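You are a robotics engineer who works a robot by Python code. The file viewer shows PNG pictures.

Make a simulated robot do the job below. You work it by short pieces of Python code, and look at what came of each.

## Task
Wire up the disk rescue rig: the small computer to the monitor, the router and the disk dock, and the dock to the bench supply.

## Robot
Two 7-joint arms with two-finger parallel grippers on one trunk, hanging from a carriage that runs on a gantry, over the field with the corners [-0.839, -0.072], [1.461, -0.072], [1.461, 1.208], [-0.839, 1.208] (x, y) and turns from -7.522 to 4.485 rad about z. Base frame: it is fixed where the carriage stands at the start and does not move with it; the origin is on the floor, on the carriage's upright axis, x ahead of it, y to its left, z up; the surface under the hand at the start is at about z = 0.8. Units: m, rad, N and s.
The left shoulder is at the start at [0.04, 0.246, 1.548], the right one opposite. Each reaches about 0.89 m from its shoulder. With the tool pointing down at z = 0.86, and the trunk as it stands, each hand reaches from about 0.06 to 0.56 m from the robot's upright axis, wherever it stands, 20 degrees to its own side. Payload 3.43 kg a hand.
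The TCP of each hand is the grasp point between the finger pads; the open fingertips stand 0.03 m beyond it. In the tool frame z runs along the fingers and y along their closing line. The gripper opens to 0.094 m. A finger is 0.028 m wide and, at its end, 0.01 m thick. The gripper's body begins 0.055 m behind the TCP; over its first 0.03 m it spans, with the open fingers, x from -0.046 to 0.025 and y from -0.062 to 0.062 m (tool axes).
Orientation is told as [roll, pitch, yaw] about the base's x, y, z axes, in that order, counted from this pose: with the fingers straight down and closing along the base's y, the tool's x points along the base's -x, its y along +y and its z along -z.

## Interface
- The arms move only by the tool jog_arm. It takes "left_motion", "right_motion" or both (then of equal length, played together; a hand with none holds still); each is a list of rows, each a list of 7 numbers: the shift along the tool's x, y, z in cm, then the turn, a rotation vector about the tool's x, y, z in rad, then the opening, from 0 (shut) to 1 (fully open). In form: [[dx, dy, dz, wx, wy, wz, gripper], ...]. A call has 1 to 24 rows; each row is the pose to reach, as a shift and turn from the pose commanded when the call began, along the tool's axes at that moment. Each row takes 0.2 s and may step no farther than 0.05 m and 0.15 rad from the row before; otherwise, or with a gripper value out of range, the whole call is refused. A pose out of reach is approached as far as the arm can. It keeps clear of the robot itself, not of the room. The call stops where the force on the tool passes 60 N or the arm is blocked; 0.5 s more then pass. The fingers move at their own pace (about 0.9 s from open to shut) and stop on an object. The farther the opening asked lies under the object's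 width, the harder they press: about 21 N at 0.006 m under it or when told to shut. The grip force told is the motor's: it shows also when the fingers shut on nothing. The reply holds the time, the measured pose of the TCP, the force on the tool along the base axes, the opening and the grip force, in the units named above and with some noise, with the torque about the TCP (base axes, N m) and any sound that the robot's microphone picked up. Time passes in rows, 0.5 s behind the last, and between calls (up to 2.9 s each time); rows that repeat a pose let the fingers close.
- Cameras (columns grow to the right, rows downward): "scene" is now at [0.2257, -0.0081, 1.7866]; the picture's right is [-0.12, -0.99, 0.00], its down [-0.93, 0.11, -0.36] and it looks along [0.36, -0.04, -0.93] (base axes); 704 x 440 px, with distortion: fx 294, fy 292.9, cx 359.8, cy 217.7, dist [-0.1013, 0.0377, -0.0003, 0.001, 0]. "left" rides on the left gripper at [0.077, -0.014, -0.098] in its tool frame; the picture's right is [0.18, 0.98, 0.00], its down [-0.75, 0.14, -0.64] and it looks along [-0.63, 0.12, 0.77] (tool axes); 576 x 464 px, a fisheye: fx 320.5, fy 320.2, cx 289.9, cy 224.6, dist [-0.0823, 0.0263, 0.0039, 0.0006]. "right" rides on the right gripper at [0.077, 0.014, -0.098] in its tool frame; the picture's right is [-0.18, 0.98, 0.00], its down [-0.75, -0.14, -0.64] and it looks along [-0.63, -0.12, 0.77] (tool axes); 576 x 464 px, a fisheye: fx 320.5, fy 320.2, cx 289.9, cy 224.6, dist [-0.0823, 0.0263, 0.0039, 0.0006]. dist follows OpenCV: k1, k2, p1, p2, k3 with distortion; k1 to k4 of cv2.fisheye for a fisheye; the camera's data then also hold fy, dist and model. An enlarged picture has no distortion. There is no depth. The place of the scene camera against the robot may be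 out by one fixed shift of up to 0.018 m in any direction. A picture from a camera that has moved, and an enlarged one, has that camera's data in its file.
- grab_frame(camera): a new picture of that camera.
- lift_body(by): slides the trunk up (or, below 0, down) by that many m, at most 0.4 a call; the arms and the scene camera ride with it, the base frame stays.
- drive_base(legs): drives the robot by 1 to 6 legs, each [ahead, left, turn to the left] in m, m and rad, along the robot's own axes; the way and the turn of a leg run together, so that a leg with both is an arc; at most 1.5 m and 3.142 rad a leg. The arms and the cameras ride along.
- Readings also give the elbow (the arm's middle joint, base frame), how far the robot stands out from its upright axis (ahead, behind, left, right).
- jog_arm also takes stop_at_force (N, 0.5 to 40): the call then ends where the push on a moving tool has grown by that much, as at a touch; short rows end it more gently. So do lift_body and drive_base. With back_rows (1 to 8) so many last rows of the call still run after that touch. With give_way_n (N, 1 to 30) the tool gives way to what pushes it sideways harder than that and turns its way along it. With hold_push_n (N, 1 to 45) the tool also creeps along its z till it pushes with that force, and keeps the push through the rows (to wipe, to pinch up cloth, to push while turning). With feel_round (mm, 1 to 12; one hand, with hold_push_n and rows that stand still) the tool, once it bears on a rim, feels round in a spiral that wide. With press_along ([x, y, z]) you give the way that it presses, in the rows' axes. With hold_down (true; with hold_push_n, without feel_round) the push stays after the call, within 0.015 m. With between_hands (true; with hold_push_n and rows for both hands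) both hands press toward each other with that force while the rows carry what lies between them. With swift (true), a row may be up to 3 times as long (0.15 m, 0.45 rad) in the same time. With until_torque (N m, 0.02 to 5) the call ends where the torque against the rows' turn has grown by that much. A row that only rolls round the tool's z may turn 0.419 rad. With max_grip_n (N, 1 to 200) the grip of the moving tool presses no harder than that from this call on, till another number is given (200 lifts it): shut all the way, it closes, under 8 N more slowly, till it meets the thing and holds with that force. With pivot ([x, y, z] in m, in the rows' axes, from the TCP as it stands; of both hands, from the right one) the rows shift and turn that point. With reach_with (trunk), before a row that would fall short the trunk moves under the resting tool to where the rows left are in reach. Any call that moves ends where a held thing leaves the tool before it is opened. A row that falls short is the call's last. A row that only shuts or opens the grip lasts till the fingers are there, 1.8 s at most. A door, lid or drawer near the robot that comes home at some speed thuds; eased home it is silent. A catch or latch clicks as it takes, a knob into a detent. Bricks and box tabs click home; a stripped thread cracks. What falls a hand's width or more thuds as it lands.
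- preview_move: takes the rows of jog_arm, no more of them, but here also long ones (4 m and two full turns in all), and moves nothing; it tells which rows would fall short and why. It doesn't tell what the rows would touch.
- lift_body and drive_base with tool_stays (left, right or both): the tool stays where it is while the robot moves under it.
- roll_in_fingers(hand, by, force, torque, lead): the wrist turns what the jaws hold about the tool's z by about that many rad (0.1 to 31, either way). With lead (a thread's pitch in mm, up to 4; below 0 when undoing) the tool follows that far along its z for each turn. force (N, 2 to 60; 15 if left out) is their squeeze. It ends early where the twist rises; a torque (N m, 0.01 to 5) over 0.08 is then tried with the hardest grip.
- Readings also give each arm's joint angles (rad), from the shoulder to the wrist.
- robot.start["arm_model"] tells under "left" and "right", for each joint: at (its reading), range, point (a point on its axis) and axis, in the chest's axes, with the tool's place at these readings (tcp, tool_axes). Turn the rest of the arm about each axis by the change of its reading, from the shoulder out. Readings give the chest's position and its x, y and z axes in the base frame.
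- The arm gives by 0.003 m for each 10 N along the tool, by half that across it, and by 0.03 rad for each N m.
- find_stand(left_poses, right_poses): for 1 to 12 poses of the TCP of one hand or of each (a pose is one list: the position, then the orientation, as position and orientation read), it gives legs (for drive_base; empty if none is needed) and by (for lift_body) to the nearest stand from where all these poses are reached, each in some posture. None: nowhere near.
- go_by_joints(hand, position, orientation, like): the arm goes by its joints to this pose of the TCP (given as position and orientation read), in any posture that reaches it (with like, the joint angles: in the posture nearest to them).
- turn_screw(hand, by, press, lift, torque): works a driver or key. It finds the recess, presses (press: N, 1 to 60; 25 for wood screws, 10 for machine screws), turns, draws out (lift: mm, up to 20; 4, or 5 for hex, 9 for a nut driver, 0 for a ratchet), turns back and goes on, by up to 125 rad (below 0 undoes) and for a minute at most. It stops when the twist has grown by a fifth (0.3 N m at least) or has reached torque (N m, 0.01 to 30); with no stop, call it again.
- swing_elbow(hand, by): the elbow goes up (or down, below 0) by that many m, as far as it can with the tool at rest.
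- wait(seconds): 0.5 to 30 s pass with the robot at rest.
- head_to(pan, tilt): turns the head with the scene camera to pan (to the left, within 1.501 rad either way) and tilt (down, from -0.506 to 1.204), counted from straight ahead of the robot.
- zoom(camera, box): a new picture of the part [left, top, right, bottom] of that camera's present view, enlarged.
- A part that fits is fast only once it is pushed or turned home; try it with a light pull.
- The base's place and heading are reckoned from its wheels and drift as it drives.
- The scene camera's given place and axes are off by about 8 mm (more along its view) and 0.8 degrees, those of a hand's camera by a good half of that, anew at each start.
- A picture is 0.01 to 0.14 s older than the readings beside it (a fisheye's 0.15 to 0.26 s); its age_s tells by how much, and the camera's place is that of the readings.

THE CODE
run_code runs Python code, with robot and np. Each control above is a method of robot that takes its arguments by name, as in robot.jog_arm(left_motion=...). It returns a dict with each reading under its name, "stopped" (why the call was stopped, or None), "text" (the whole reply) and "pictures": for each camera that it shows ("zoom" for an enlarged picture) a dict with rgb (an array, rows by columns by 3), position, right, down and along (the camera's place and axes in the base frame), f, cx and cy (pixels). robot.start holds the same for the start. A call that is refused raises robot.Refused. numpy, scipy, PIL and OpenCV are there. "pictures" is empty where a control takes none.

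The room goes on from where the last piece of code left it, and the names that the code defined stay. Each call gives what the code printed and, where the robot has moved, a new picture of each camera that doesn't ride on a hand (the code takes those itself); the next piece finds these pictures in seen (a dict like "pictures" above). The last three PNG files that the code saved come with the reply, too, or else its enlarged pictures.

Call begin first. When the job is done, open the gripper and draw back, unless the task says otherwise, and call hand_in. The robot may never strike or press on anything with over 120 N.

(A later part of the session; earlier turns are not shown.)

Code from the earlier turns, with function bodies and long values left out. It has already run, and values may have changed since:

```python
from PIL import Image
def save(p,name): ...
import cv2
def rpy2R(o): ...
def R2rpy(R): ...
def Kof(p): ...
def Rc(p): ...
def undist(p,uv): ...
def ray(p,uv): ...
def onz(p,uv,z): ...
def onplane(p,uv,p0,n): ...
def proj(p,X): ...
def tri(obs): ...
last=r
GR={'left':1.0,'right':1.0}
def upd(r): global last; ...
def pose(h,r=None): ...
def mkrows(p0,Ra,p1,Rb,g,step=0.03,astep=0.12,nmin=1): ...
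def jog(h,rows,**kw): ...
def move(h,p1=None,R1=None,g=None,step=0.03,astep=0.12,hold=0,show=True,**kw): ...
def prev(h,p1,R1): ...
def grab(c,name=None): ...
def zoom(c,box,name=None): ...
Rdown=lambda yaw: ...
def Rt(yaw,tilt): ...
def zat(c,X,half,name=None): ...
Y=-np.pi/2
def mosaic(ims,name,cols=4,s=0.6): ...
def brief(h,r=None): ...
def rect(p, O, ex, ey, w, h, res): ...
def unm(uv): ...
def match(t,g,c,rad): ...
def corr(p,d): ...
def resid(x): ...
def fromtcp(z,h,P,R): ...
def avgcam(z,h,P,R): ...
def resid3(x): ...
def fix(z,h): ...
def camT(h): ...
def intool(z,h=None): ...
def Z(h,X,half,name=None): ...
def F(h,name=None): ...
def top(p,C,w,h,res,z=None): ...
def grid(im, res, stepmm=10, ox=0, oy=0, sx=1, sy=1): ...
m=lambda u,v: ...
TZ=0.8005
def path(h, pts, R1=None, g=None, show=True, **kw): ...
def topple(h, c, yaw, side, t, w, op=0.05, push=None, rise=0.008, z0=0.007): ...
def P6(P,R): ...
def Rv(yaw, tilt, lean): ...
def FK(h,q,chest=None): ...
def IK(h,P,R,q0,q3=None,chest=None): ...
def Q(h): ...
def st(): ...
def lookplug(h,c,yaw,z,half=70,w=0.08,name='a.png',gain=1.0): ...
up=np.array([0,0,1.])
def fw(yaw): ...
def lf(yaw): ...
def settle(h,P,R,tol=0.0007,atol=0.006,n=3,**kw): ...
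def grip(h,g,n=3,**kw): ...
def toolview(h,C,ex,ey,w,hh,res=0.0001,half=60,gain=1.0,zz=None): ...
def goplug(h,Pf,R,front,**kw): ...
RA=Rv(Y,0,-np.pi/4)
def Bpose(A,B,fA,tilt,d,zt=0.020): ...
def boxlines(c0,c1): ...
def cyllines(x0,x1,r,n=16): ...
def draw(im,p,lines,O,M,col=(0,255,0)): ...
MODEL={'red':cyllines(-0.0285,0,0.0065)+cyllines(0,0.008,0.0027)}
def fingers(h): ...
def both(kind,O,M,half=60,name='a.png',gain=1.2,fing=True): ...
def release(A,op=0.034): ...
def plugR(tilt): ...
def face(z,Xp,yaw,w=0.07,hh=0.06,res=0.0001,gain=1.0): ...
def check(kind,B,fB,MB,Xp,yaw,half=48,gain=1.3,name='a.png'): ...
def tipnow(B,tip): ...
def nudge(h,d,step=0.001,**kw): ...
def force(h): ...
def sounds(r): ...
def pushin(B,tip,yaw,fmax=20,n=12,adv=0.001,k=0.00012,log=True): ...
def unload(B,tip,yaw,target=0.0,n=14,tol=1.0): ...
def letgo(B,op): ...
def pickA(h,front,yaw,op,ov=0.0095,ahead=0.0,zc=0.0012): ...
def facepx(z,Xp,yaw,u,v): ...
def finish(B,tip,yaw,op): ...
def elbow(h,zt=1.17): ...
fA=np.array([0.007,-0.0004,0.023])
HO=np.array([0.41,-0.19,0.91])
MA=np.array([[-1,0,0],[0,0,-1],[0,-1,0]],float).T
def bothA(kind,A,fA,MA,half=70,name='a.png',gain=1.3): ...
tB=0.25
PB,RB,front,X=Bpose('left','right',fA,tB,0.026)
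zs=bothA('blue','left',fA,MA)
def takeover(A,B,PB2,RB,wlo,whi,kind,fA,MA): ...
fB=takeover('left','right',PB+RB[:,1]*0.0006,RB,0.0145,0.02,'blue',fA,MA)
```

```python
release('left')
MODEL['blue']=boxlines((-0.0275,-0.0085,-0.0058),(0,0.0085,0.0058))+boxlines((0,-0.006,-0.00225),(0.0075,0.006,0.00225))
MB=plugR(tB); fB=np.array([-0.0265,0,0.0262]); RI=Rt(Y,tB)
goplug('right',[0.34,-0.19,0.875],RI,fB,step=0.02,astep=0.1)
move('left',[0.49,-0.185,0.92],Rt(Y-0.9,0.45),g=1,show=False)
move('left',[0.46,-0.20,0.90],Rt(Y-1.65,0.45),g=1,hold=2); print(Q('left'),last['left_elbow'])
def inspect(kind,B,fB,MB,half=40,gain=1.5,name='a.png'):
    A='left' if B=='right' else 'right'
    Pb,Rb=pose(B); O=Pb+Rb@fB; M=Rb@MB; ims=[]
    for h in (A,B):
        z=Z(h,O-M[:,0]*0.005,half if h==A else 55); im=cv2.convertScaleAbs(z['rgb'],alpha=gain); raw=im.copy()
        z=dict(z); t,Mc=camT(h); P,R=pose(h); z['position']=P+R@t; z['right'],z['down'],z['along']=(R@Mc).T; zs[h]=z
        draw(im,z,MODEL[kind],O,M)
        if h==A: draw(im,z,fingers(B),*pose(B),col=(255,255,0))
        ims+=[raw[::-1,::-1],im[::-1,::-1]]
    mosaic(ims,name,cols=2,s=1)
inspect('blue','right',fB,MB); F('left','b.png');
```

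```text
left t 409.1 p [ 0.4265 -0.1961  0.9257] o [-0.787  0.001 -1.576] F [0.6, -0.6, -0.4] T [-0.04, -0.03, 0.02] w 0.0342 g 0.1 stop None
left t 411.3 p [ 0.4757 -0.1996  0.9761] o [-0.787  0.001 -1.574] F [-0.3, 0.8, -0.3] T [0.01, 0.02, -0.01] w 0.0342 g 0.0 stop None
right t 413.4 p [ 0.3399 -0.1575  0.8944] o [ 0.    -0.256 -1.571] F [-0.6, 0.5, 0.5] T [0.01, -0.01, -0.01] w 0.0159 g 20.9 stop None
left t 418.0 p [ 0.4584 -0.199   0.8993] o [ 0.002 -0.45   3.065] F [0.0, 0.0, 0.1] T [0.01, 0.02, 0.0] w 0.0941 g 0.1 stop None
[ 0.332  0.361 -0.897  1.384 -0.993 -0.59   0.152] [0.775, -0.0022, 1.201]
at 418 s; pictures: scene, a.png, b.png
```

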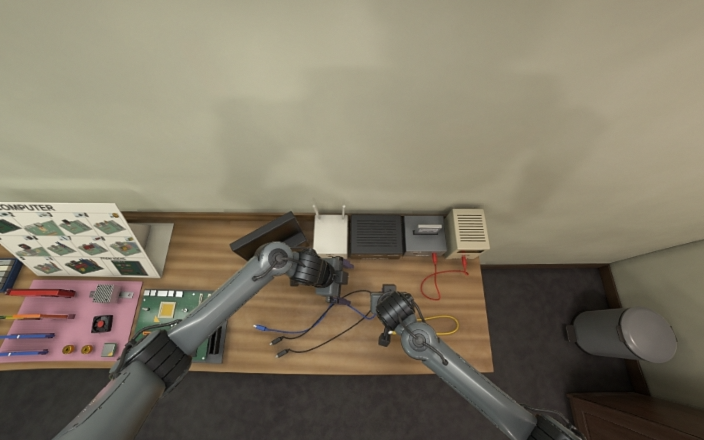

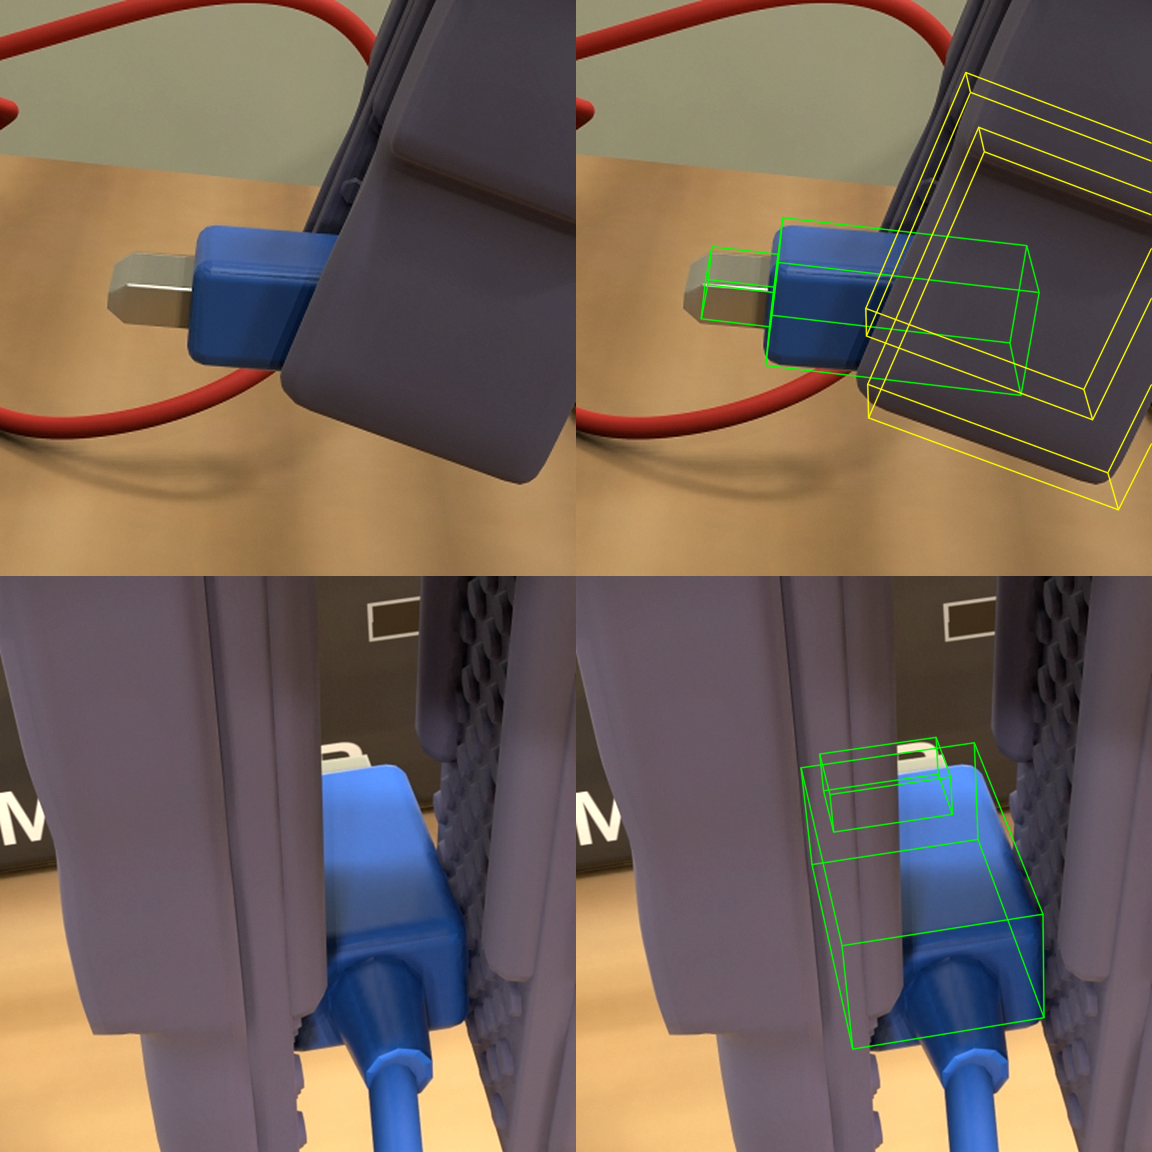

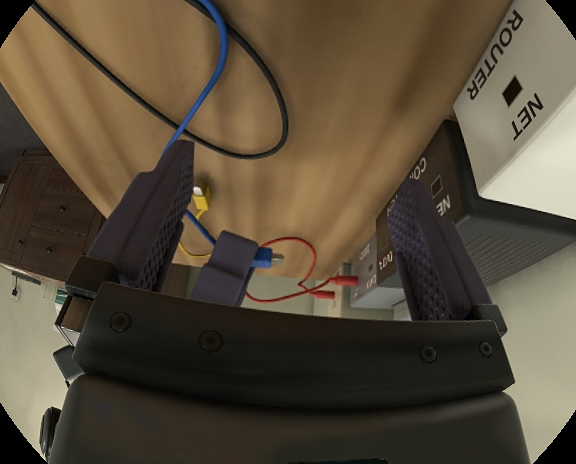

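```python
tP=tB+0.04; MB=plugR(tP); RI=Rt(Y,tP); fB=np.array([-0.0268,0,0.0272]); tipB=fB+MB[:,0]*0.009
move('left',[0.50,-0.17,0.93],Rt(Y-1.0,0.45),show=False)
XP=np.array([0.2355,-0.301,0.8402])
goplug('right',XP+[0.03,0.07,0.03],RI,tipB,step=0.015,stop_at_force=4)
goplug('right',XP+[0.0,0.03,0.003],RI,tipB,step=0.01,stop_at_force=4)
move('left',XP+[0.165,0.095,0.05],Rt(Y-1.0,0.5),hold=1,step=0.015); print(Q('left'),last['left_elbow'])
goplug('right',XP+[0,0.007,0.0],RI,tipB,step=0.004,stop_at_force=3)
settle('right',XP+[0,0.007,0.0]-RI@tipB,RI,step=0.003,stop_at_force=3); print(tipnow('right',tipB))
zs=check('blue','right',fB,MB,XP,Y,gain=1.5); F('left','b.png');
```

```text
right t 423.3 p [ 0.265  -0.1877  0.8879] o [-0.004 -0.287 -1.568] F [0.4, -0.8, -1.2] T [0.01, 0.01, 0.0] w 0.0159 g 21.0 stop None
right t 426.2 p [ 0.2349 -0.229   0.8616] o [ 0.006 -0.287 -1.571] F [0.1, -0.1, 0.0] T [0.0, -0.03, -0.01] w 0.0159 g 20.6 stop None
left t 428.3 p [ 0.3983 -0.2049  0.8898] o [ 0.    -0.501 -2.576] F [0.3, -0.1, -0.1] T [0.0, 0.01, 0.03] w 0.0941 g 0.1 stop None
[ 0.145  0.262 -0.918  1.459 -0.408 -0.773  0.339] [0.7402, 0.0512, 1.1715]
right t 429.9 p [ 0.2372 -0.2533  0.8598] o [-0.002 -0.288 -1.566] F [-0.4, -0.9, 0.9] T [0.02, -0.01, -0.01] w 0.0159 g 21.6 stop None
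right t 431.6 p [ 0.235  -0.2513  0.8597] o [ 0.004 -0.288 -1.57 ] F [-0.2, -0.1, -0.3] T [-0.02, 0.02, 0.0] w 0.0159 g 20.9 stop None
[ 0.2352 -0.2937  0.8412]
at 432 s; pictures: scene, a.png, b.png
```

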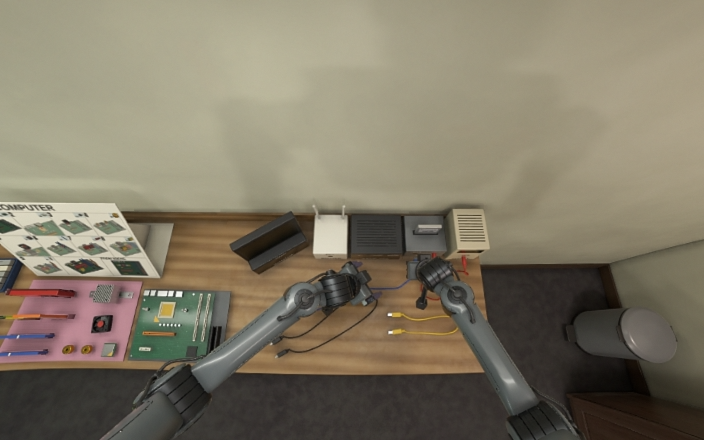

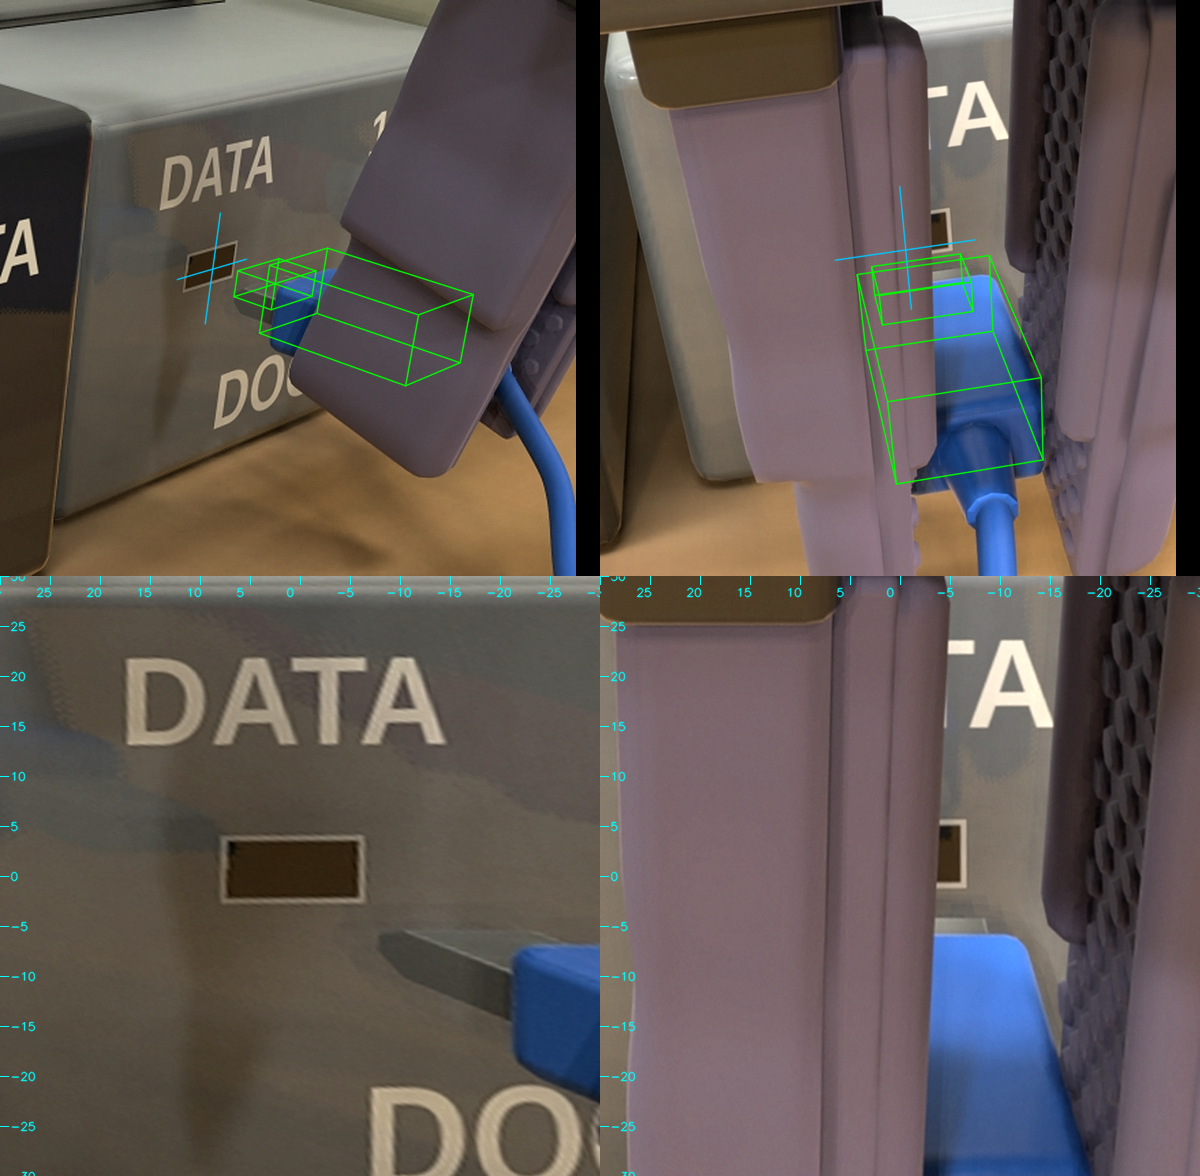

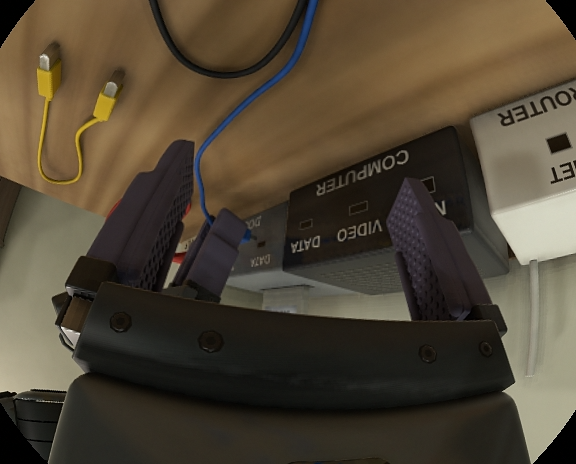

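```python
def near(B,Xp,yaw,gain=1.7,name='a.png',w=0.05,hh=0.035,res=0.00007):
    ims=[]
    for h in ('left','right'):
        z=Z(h,Xp-fw(yaw)*0.003,48); zs[h]=z; ims.append(face(z,Xp,yaw,w,hh,res=res,gain=gain if h=='left' else gain*0.75))
    mosaic(ims,name,cols=2,s=1)
    for h in ('left','right'):
        d=zs[h]['position']-Xp; D=-d@fw(yaw); print(h,'per mm advance: lateral %.2f up %.2f'%(d@lf(yaw)/D,d[2]/D),'dist %.3f'%D)
t0=tipnow('right',tipB); tg=t0+[0.001,-0.005,0.0023]
settle('right',tg-RI@tipB,RI,step=0.002,stop_at_force=3); print(tipnow('right',tipB),tg)
near('right',XP,Y)
```

```text
right t 433.6 p [ 0.2368 -0.2587  0.8624] o [ 0.006 -0.288 -1.579] F [-0.1, -0.8, 0.1] T [0.01, -0.07, 0.02] w 0.0159 g 21.6 stop None
[ 0.2366 -0.3011  0.8439] [ 0.2362 -0.2987  0.8435]
left per mm advance: lateral 1.48 up 0.56 dist 0.168
right per mm advance: lateral 0.13 up 0.63 dist 0.144
at 434 s; pictures: scene, a.png
```

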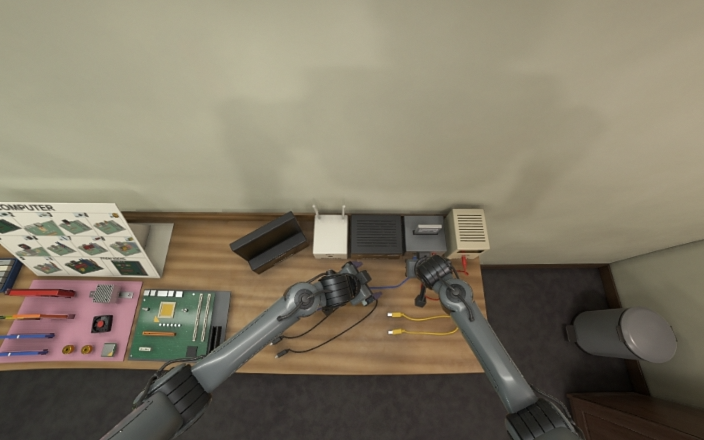

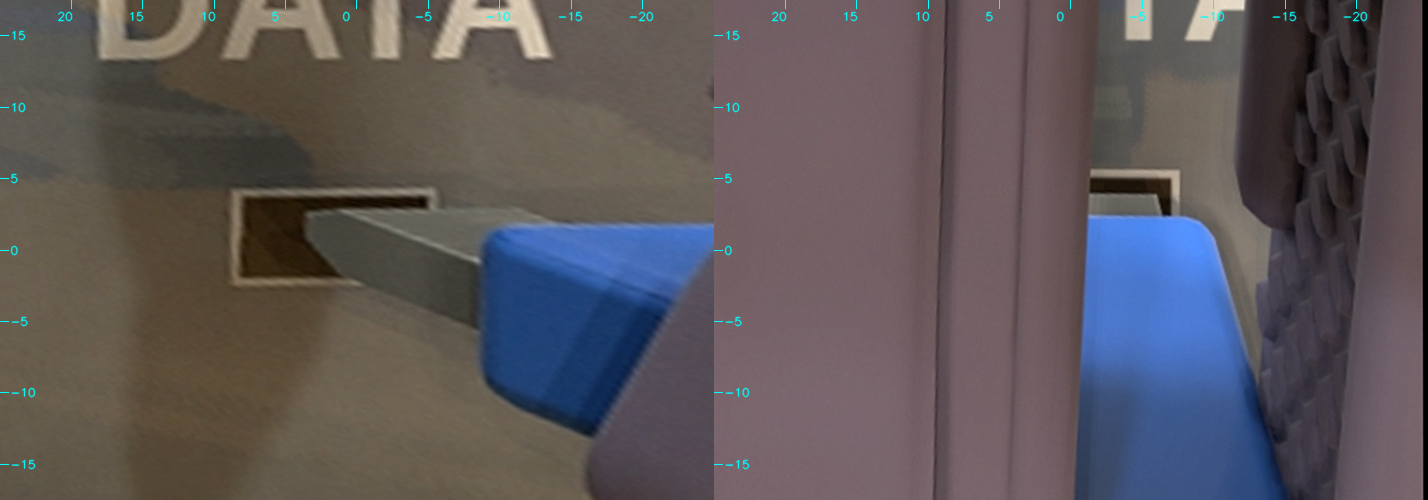

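```python
def fine(B,yaw,adv,lat,dz,**kw):
    P,R=pose(B); d=(fw(yaw)*adv+lf(yaw)*lat+up*dz)/1000
    n=max(2,int(np.ceil(np.linalg.norm(d)/0.001)))
    r=jog(B,[list(R.T@d*100*k/n)+[0,0,0,GR[B]] for k in list(range(1,n+1))+[n,n]],**kw); brief(B); return r
fine('right',Y,1.0,-1.2,-2.3,stop_at_force=3); print(tipnow('right',tipB))
near('right',XP,Y)
```

```text
right t 434.8 p [ 0.2343 -0.2583  0.859 ] o [ 0.005 -0.288 -1.581] F [0.4, 0.3, 0.3] T [-0.01, 0.03, 0.01] w 0.0159 g 21.2 stop None
[ 0.234  -0.3007  0.8405]
left per mm advance: lateral 1.47 up 0.56 dist 0.168
right per mm advance: lateral 0.11 up 0.61 dist 0.144
at 435 s; pictures: scene, a.png
```

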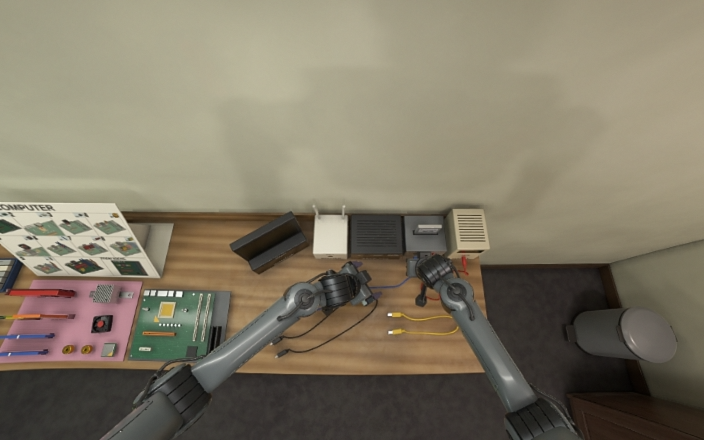

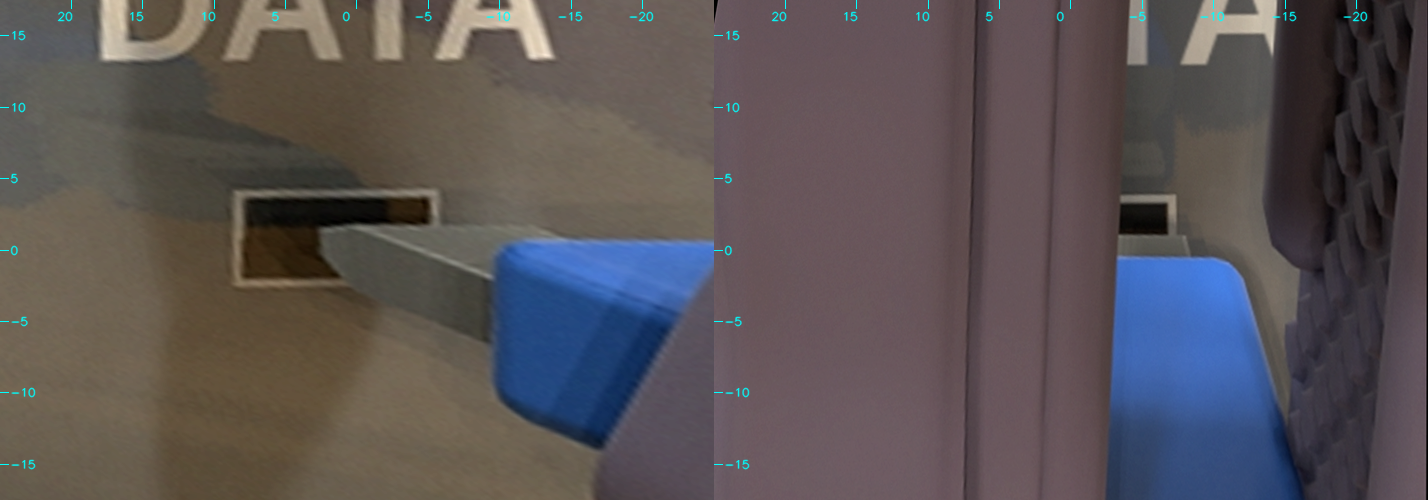

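```python
fine('right',Y,1.0,0.8,-0.6,stop_at_force=3)
fine('right',Y,4.5,0,0,stop_at_force=4); print(force('right'),tipnow('right',tipB))
near('right',XP,Y)
```

```text
right t 435.8 p [ 0.2341 -0.2591  0.8597] o [ 0.005 -0.288 -1.581] F [-0.1, -0.8, -0.3] T [-0.02, 0.01, 0.03] w 0.0159 g 21.2 stop None
right t 437.4 p [ 0.2349 -0.2619  0.8598] o [ 0.005 -0.286 -1.579] F [0.1, 2.1, 1.9] T [0.0, 0.04, 0.0] w 0.0159 g 21.4 stop None
(array([-0.6,  3.1,  0.4]), array([ 0.02,  0.  , -0.01])) [ 0.2347 -0.3043  0.8412]
left per mm advance: lateral 1.47 up 0.56 dist 0.168
right per mm advance: lateral 0.12 up 0.63 dist 0.140
at 438 s; pictures: scene, a.png
```

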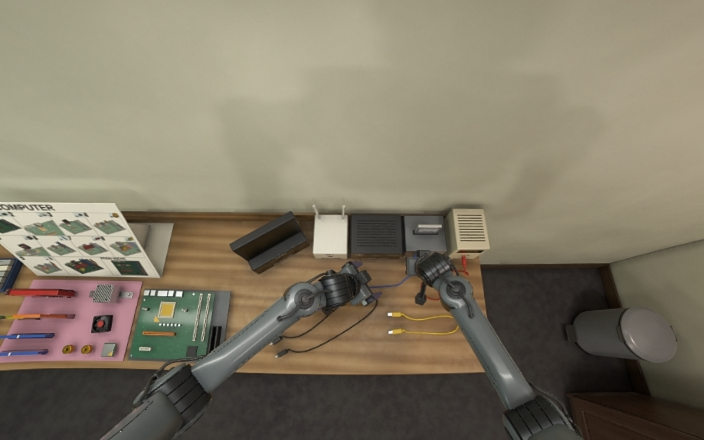

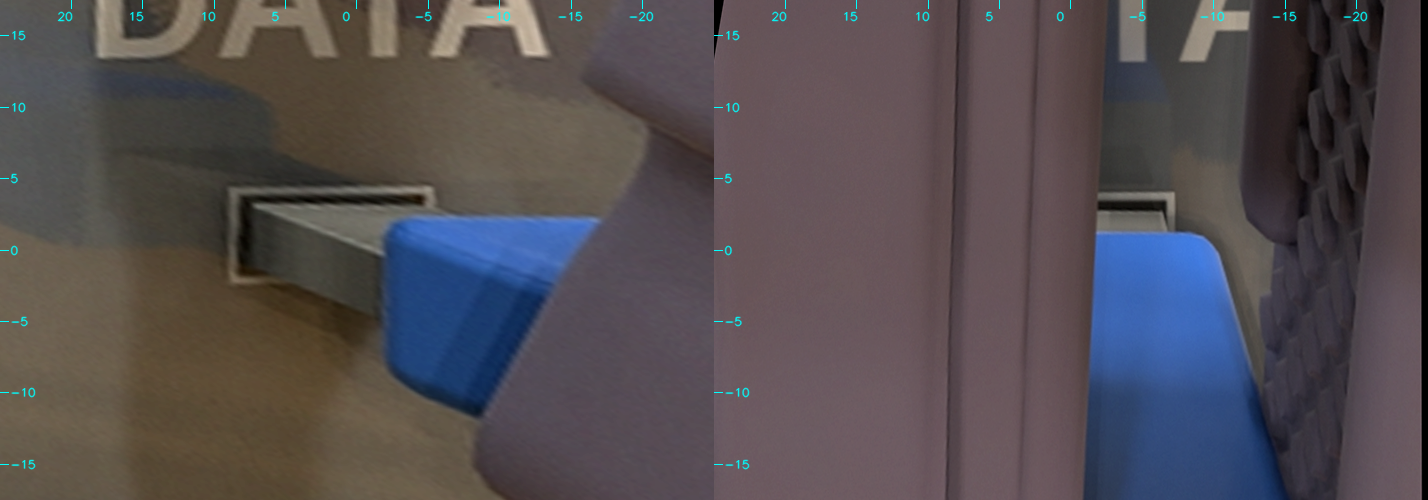

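```python
pushin('right',tipB,Y,fmax=18,n=22,adv=0.0013,k=0.00015)
near('right',XP,Y)
```

```text
0 push 4.2 side 0.5 up 1.9 T [ 0.05 -0.02  0.  ] tip [ 0.2351 -0.3054  0.8402] w 0.0159 []
1 push 5.0 side -0.3 up 0.7 T [ 0.1   0.03 -0.05] tip [ 0.235  -0.3055  0.8402] w 0.0159 []
2 push 6.7 side -0.1 up 0.4 T [ 0.08  0.01 -0.05] tip [ 0.2363 -0.3056  0.8412] w 0.0159 []
3 push 7.8 side 0.6 up 1.4 T [ 0.05  0.01 -0.04] tip [ 0.2355 -0.3077  0.8411] w 0.0159 []
4 push 9.2 side -0.1 up 1.4 T [ 0.07 -0.01  0.05] tip [ 0.2355 -0.3081  0.841 ] w 0.0159 []
5 push 11.2 side -0.3 up 3.9 T [0.1  0.   0.02] tip [ 0.2357 -0.3076  0.8411] w 0.0159 []
6 push 9.5 side -0.9 up 2.1 T [ 0.12 -0.03  0.  ] tip [ 0.235  -0.3099  0.841 ] w 0.0159 ['heard: snap']
7 push 9.0 side -0.5 up 0.0 T [ 0.14  0.02 -0.03] tip [ 0.235  -0.3099  0.8409] w 0.0159 []
8 push 8.7 side -0.2 up 0.8 T [ 0.15 -0.01 -0.03] tip [ 0.2353 -0.3113  0.8393] w 0.0159 []
9 push 10.0 side -1.0 up 1.1 T [ 0.16  0.03 -0.03] tip [ 0.2346 -0.3112  0.841 ] w 0.0159 []
10 push 12.0 side -1.5 up 1.9 T [ 0.15  0.   -0.02] tip [ 0.2345 -0.3114  0.841 ] w 0.0159 []
11 push 13.6 side -1.8 up 3.3 T [0.14 0.03 0.01] tip [ 0.2346 -0.3115  0.841 ] w 0.0159 []
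12 push 15.6 side 1.4 up 2.2 T [0.24 0.   0.03] tip [ 0.2366 -0.3121  0.8392] w 0.0159 []
13 push 20.0 side -0.1 up 3.0 T [ 0.2  -0.01  0.06] tip [ 0.2366 -0.3121  0.8391] w 0.0159 []
left per mm advance: lateral 1.45 up 0.55 dist 0.171
right per mm advance: lateral 0.13 up 0.68 dist 0.131
at 458 s; pictures: scene, a.png
```

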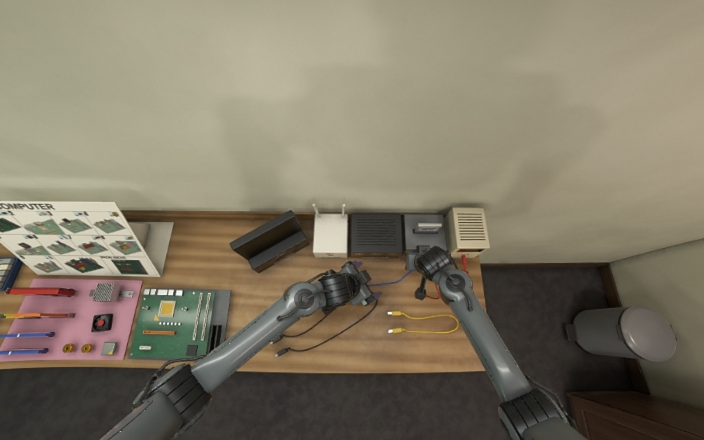

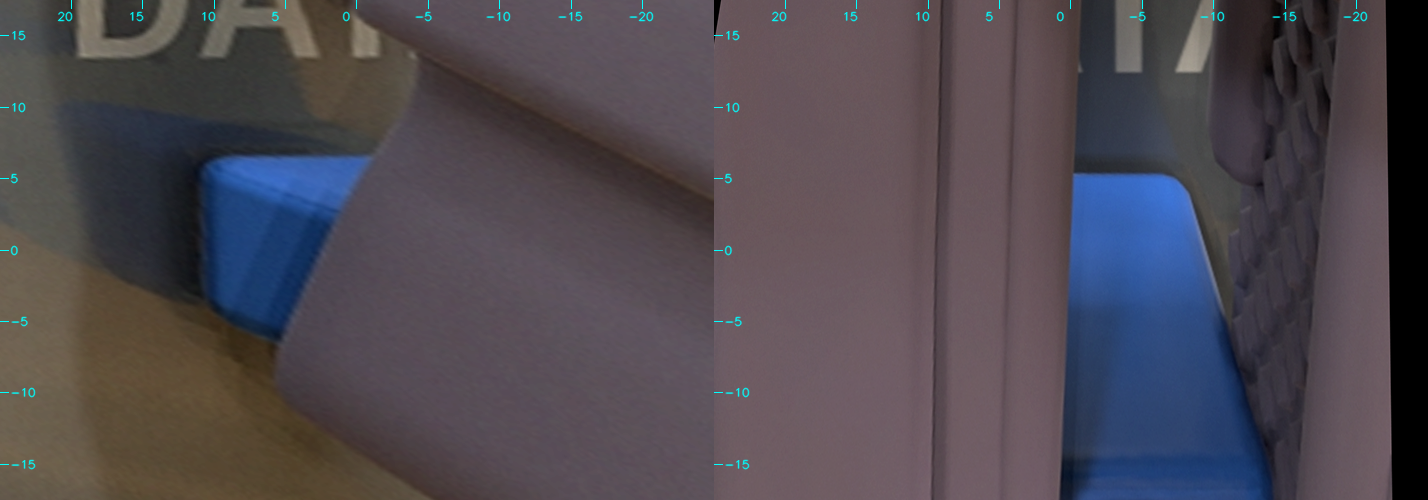

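```python
finish('right',tipB,Y,0.031)
move('right',[0.15,-0.17,0.97],Rt(Y,0.3),show=False)
z=Z('left',XP+[0,0.02,0],70,'a.png')
move('left',[0.52,-0.16,0.94],Rt(Y-0.3,0.3),show=False); elbow('left',1.19)
move('left',[0.64,-0.09,0.93],Rt(Y,0.0),hold=1); print(Q('left'),last['left_elbow']); fl=F('left','b.png')
```

```text
push 12.9 side 0.6 up -0.2 tip [ 0.2365 -0.3121  0.8392] []
 push 7.3 side 0.8 up 0.0 tip [ 0.2364 -0.3121  0.8392] []
 push 3.5 side -0.3 up 0.0 tip [ 0.2364 -0.3122  0.8392] []
 push 3.1 side 0.0 up -1.2 tip [ 0.2364 -0.3122  0.8392] []
 push 2.5 side -1.4 up -1.9 tip [ 0.2364 -0.3122  0.8393] []
 push 0.5 side 0.9 up -3.3 tip [ 0.2365 -0.3121  0.8395] []
 push 0.4 side 1.1 up -1.8 tip [ 0.2364 -0.3121  0.8395] []
 push 1.5 side -0.7 up -1.0 tip [ 0.2365 -0.3121  0.8394] []
 push -3.0 side -0.5 up -1.1 tip [ 0.2364 -0.3122  0.8395] []
 push 2.5 side -1.0 up -2.6 tip [ 0.2363 -0.3121  0.8396] []
 push 4.3 side -0.8 up -1.8 tip [ 0.2365 -0.3121  0.8395] []
 push 3.3 side 0.0 up -2.8 tip [ 0.2364 -0.3121  0.8396] []
 push 1.0 side 1.1 up -2.5 tip [ 0.2364 -0.3121  0.8397] []
 push 1.1 side 1.2 up -2.6 tip [ 0.2363 -0.3121  0.8398] []
right t 479.1 p [ 0.236  -0.2695  0.8606] o [ 0.006 -0.287 -1.577] F [-0.2, 0.0, 0.1] T [0.0, -0.01, 0.01] w 0.0309 g 0.1 stop None
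right t 481.6 p [ 0.2342 -0.2504  0.9278] o [ 0.006 -0.287 -1.577] F [0.2, 0.0, -0.1] T [-0.02, -0.02, 0.0] w 0.0309 g 0.0 stop None
[-0.138  0.415 -0.754  1.883 -0.131 -1.23   0.667] [0.7941, 0.1416, 1.1839]
left t 486.6 p [ 0.6393 -0.0866  0.9293] o [-0.004  0.    -1.573] F [0.1, 0.5, 0.2] T [0.03, 0.03, -0.01] w 0.0941 g 0.1 stop None
[-0.504  0.098 -0.073  1.972 -0.452 -1.447  0.545] [0.7046, 0.2577, 1.1899]
at 487 s; pictures: scene, a.png, b.png
```

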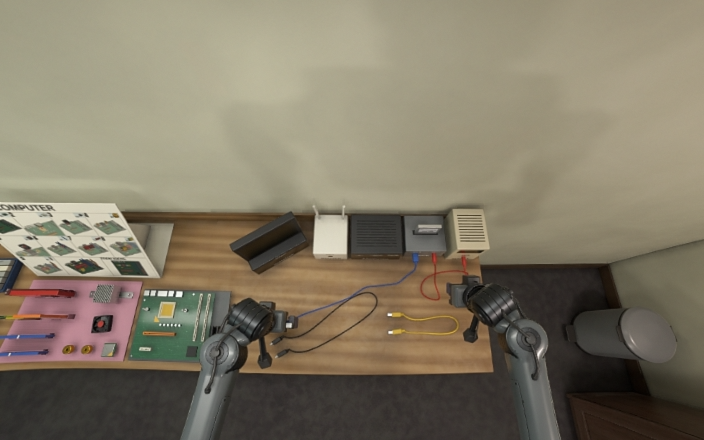

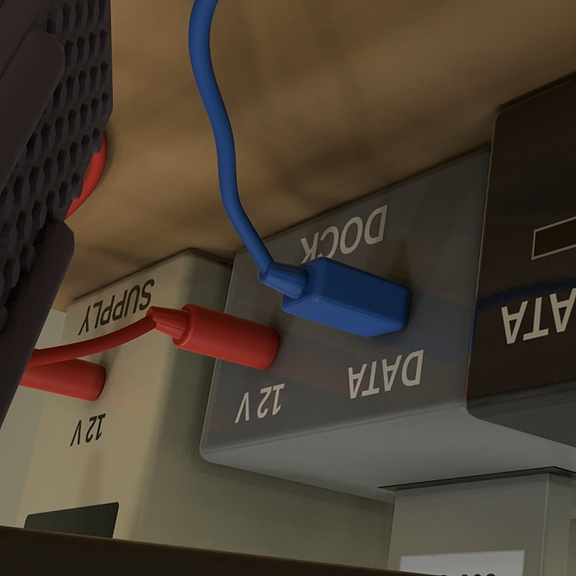

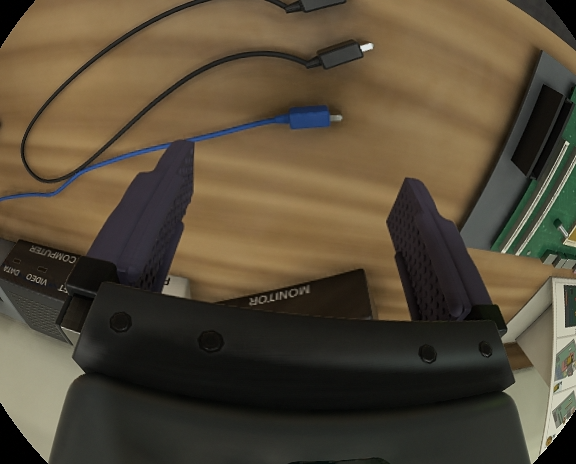

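```python
a=onz(fl,(329,119),TZ+0.01); b=onz(fl,(290,119),TZ+0.01); yw=np.arctan2(*(a-b)[[1,0]]); print(a,b,yw)
side=Z('left',a,45)
c0=a.copy()
move('left',[a[0]+0.003,a[1],0.91],Rt(-0.7,0),show=False)
move('left',[a[0]+0.006,a[1],0.895],Rt(yw,0),g=0.42,hold=2); print(Q('left'),last['left_elbow'])
zz=lookplug('left',c0,yw,TZ+0.017); save(side,'b.png')
```

```text
[ 0.6628 -0.0855  0.8105] [ 0.636  -0.091   0.8105] 0.20345088809854503
left t 490.6 p [ 0.6693 -0.0863  0.8948] o [-0.002  0.     0.201] F [-0.8, 0.0, -1.3] T [-0.01, 0.0, 0.02] w 0.0401 g 0.1 stop None
[-0.51  -0.049 -0.059  1.873  0.337 -1.353  1.454] [0.6553, 0.2555, 1.1885]
at 491 s; pictures: scene, a.png, b.png
```

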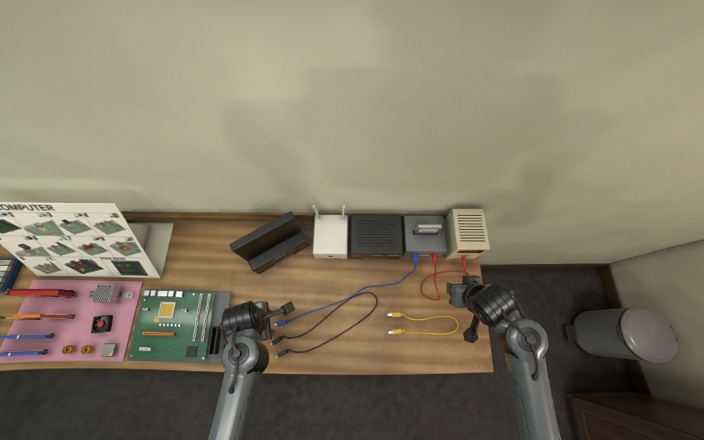

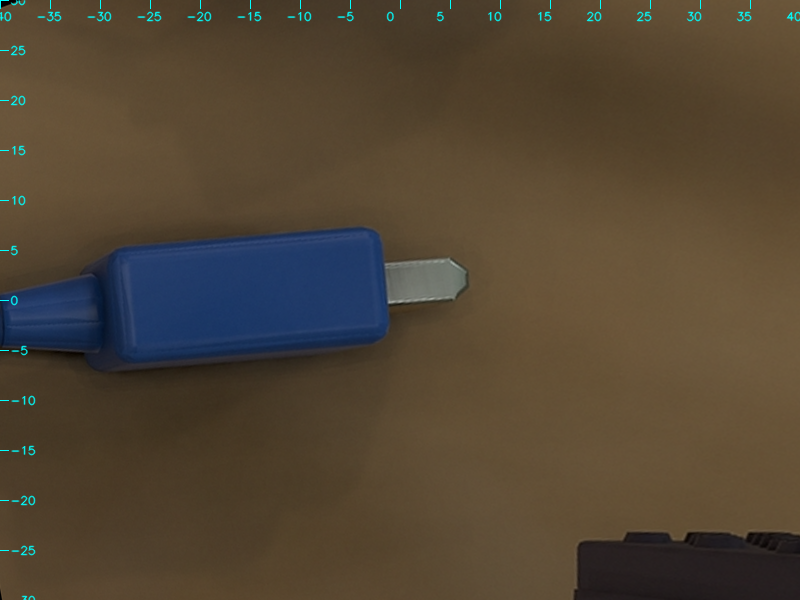

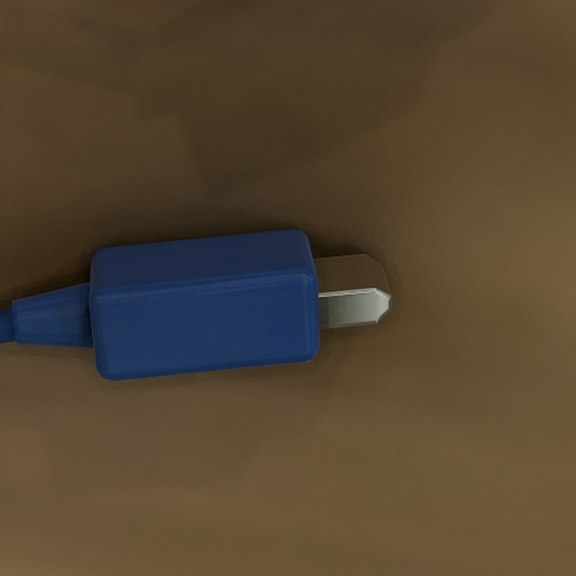

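```python
fr=c0+fw(yw)*-0.0013+lf(yw)*0.0016; ywp=yw+0.08
P,R=pickA('left',fr,ywp,0.026,ov=0.010,zc=0.002)
Image.fromarray(toolview('left',[0.015,0,0.0145],[-1,0,0],[0,-1,0],0.07,0.04,half=70)).save('a.png')
```

```text
left t 494.1 p [ 0.6653 -0.0827  0.8321] o [0.001 0.001 0.283] F [0.5, 0.2, 0.3] T [-0.03, -0.02, -0.03] w 0.0259 g 0.0 stop None
at 494 s; pictures: scene, a.png
```

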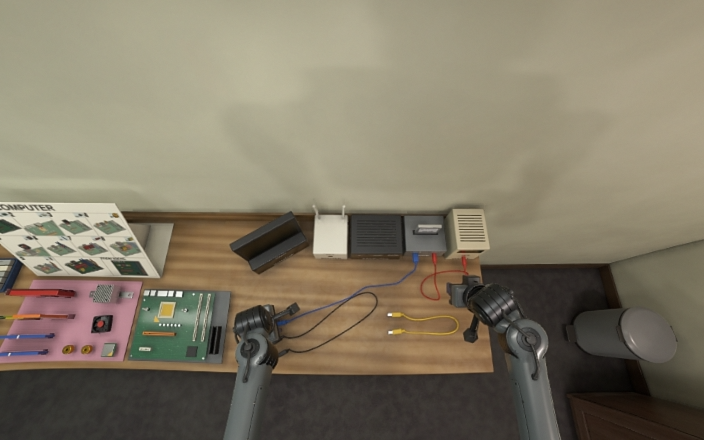

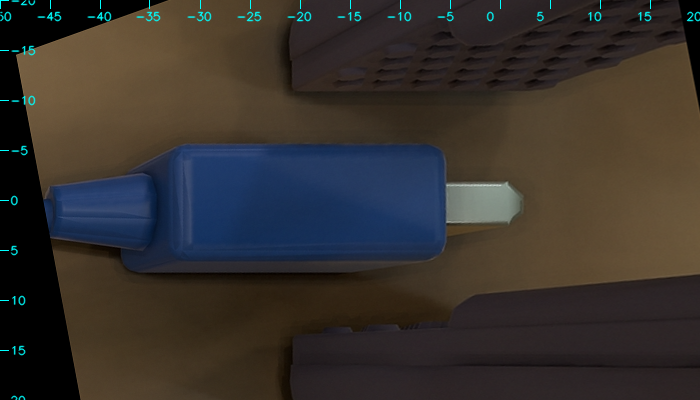

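```python
grip('left',0,4)
move('left',pose('left')[0]+up*0.03-fw(0.4)*0.012,R,step=0.008)
fA=np.array([0.0055,-0.0004,0.0225])
goplug('left',[0.58,-0.14,0.90],Rt(-0.4,0),fA,step=0.02,astep=0.08)
goplug('left',[0.48,-0.18,0.92],Rt(-1.3,0),fA,step=0.02,astep=0.08); print(Q('left'),last['left_elbow'])
Image.fromarray(toolview('left',[0.015,0,0.0145],[-1,0,0],[0,-1,0],0.07,0.04,half=70)).save('b.png')
HO=np.array([0.41,-0.19,0.91])
goplug('left',HO,RA,fA,step=0.02,astep=0.08); print(Q('left'),last['left_elbow'])
tB=0.25
PB,RB,front,X=Bpose('left','right',fA,tB,0.0275)
move('right',PB-RB[:,2]*0.10,RB,g=0.038/0.094)
move('right',PB-RB[:,2]*0.03,RB,step=0.012,hold=1); print(Q('right'),last['right_elbow'])
zs=bothA('blue','left',fA,MA)
```

```text
left t 495.7 p [ 0.6646 -0.0819  0.8325] o [0.002 0.004 0.29 ] F [0.0, 0.0, 0.1] T [0.0, 0.0, 0.0] w 0.0109 g 20.6 stop None
left t 497.1 p [ 0.6528 -0.0859  0.8636] o [-0.002  0.002  0.281] F [0.8, -0.2, -1.1] T [-0.04, -0.02, -0.04] w 0.0109 g 20.9 stop None
left t 499.4 p [ 0.5845 -0.1429  0.9205] o [ 0.004 -0.006 -0.396] F [0.0, 0.4, -0.1] T [0.0, 0.0, 0.01] w 0.0109 g 20.9 stop None
left t 502.1 p [ 0.4823 -0.1862  0.9431] o [-0.003 -0.001 -1.301] F [0.1, 0.9, -0.6] T [0.01, -0.01, 0.06] w 0.0109 g 21.4 stop None
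[-0.08   0.049 -0.567  1.676 -0.042 -1.58   0.866] [0.6745, 0.1217, 1.162]
left t 506.0 p [ 0.4278 -0.1953  0.9259] o [-0.788  0.002 -1.57 ] F [0.4, 0.3, -0.9] T [-0.01, 0.02, 0.0] w 0.0109 g 21.4 stop None
[ 0.045  0.117 -0.316  1.353 -1.159 -0.593  1.374] [0.7069, 0.0764, 1.1646]
right t 507.8 p [ 0.3296 -0.1301  0.992 ] o [ 0.796 -0.172 -1.749] F [-0.4, -0.2, 0.4] T [-0.01, -0.03, -0.02] w 0.038 g 0.0 stop None
right t 509.4 p [ 0.3773 -0.1529  0.945 ] o [ 0.801 -0.178 -1.749] F [0.5, -0.3, 0.5] T [0.01, 0.02, 0.01] w 0.038 g 0.1 stop None
[-0.36   0.047 -0.026  1.728 -1.03  -0.63   1.108] [0.168, 0.203, 1.1725]
at 509 s; pictures: scene, b.png, a.png
```

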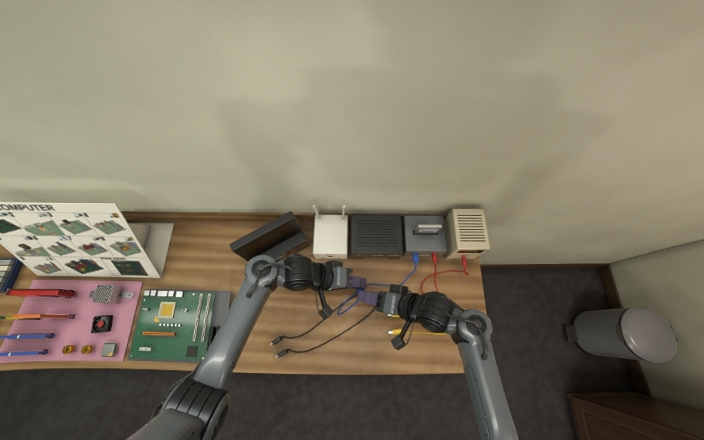

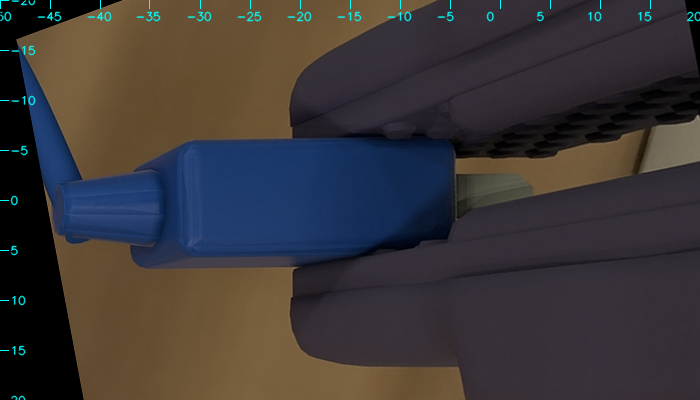

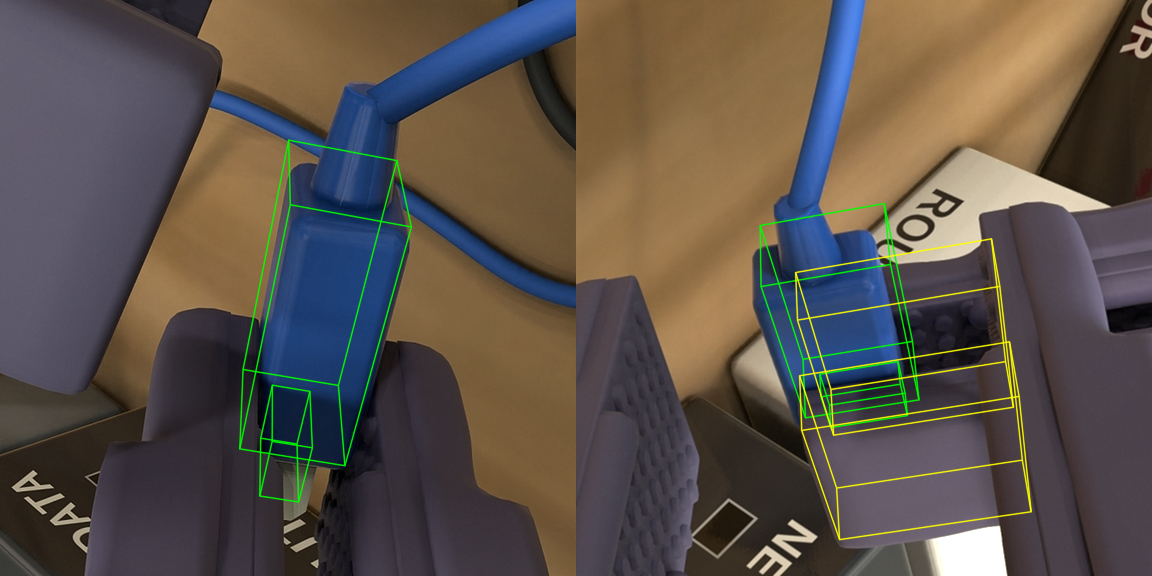

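```python
fA=np.array([0.0045,-0.0006,0.0235])
fB=takeover('left','right',PB+RB[:,1]*-0.0013-RB[:,2]*0.001,RB,0.0145,0.02,'blue',fA,MA); print(fB)
release('left')
fB[1]=0; tP=tB+0.03; MB=plugR(tP); RI=Rt(Y,tP)
goplug('right',[0.325,-0.20,0.875],RI,fB,step=0.02,astep=0.1)
move('left',[0.49,-0.185,0.92],Rt(Y-0.9,0.45),g=1,show=False)
move('left',[0.445,-0.205,0.90],Rt(Y-1.5,0.45),g=1,hold=2); print(Q('left'),last['left_elbow'])
inspect('blue','right',fB,MB,name='b.png')
```

```text
right t 514.0 p [ 0.3971 -0.1578  0.9246] o [ 0.797 -0.18  -1.75 ] F [-0.2, 0.0, -1.4] T [0.0, -0.02, -0.01] w 0.038 g 0.1 stop None
left t 514.0 p [ 0.4277 -0.1951  0.9258] o [-0.786  0.003 -1.568] F [0.5, 0.0, 1.0] T [-0.04, -0.02, 0.02] w 0.0109 g 20.7 stop None
B front corner in A [0.0162 0.0048 0.0226] front in B [-0.0267 -0.001   0.0277]
right t 515.2 p [ 0.3972 -0.1578  0.9246] o [ 0.797 -0.18  -1.75 ] F [0.0, 0.1, 0.4] T [0.01, -0.02, 0.07] w 0.026 g 0.1 stop None
right t 516.6 p [ 0.3967 -0.1578  0.9241] o [ 0.798 -0.18  -1.759] F [-1.2, -0.9, 0.1] T [0.03, 0.03, -0.09] w 0.0159 g 21.5 stop None
left t 516.6 p [ 0.4273 -0.1958  0.9274] o [-0.786  0.005 -1.568] F [2.9, 0.6, 3.0] T [0.04, 0.03, -0.04] w 0.0109 g 20.8 stop None
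[-0.0276  0.0007  0.0266]
left t 517.8 p [ 0.4265 -0.195   0.9252] o [-0.786  0.002 -1.57 ] F [0.4, -1.0, 0.2] T [0.01, -0.05, 0.0] w 0.0339 g 0.1 stop None
left t 520.2 p [ 0.4764 -0.1988  0.9752] o [-0.786  0.002 -1.57 ] F [-0.4, 0.1, -0.7] T [-0.02, 0.0, 0.03] w 0.0339 g 0.1 stop None
right t 522.3 p [ 0.3251 -0.1647  0.8913] o [ 0.004 -0.278 -1.57 ] F [0.1, 0.1, 0.4] T [-0.03, 0.01, -0.04] w 0.0159 g 20.7 stop None
left t 526.2 p [ 0.4449 -0.2049  0.8993] o [ 0.008 -0.45  -3.068] F [0.0, -0.5, -0.2] T [0.02, 0.0, -0.01] w 0.0937 g 0.0 stop None
[ 0.34   0.367 -0.967  1.41  -0.867 -0.606  0.283] [0.7772, -0.0038, 1.2001]
at 526 s; pictures: scene, a.png, b.png
```

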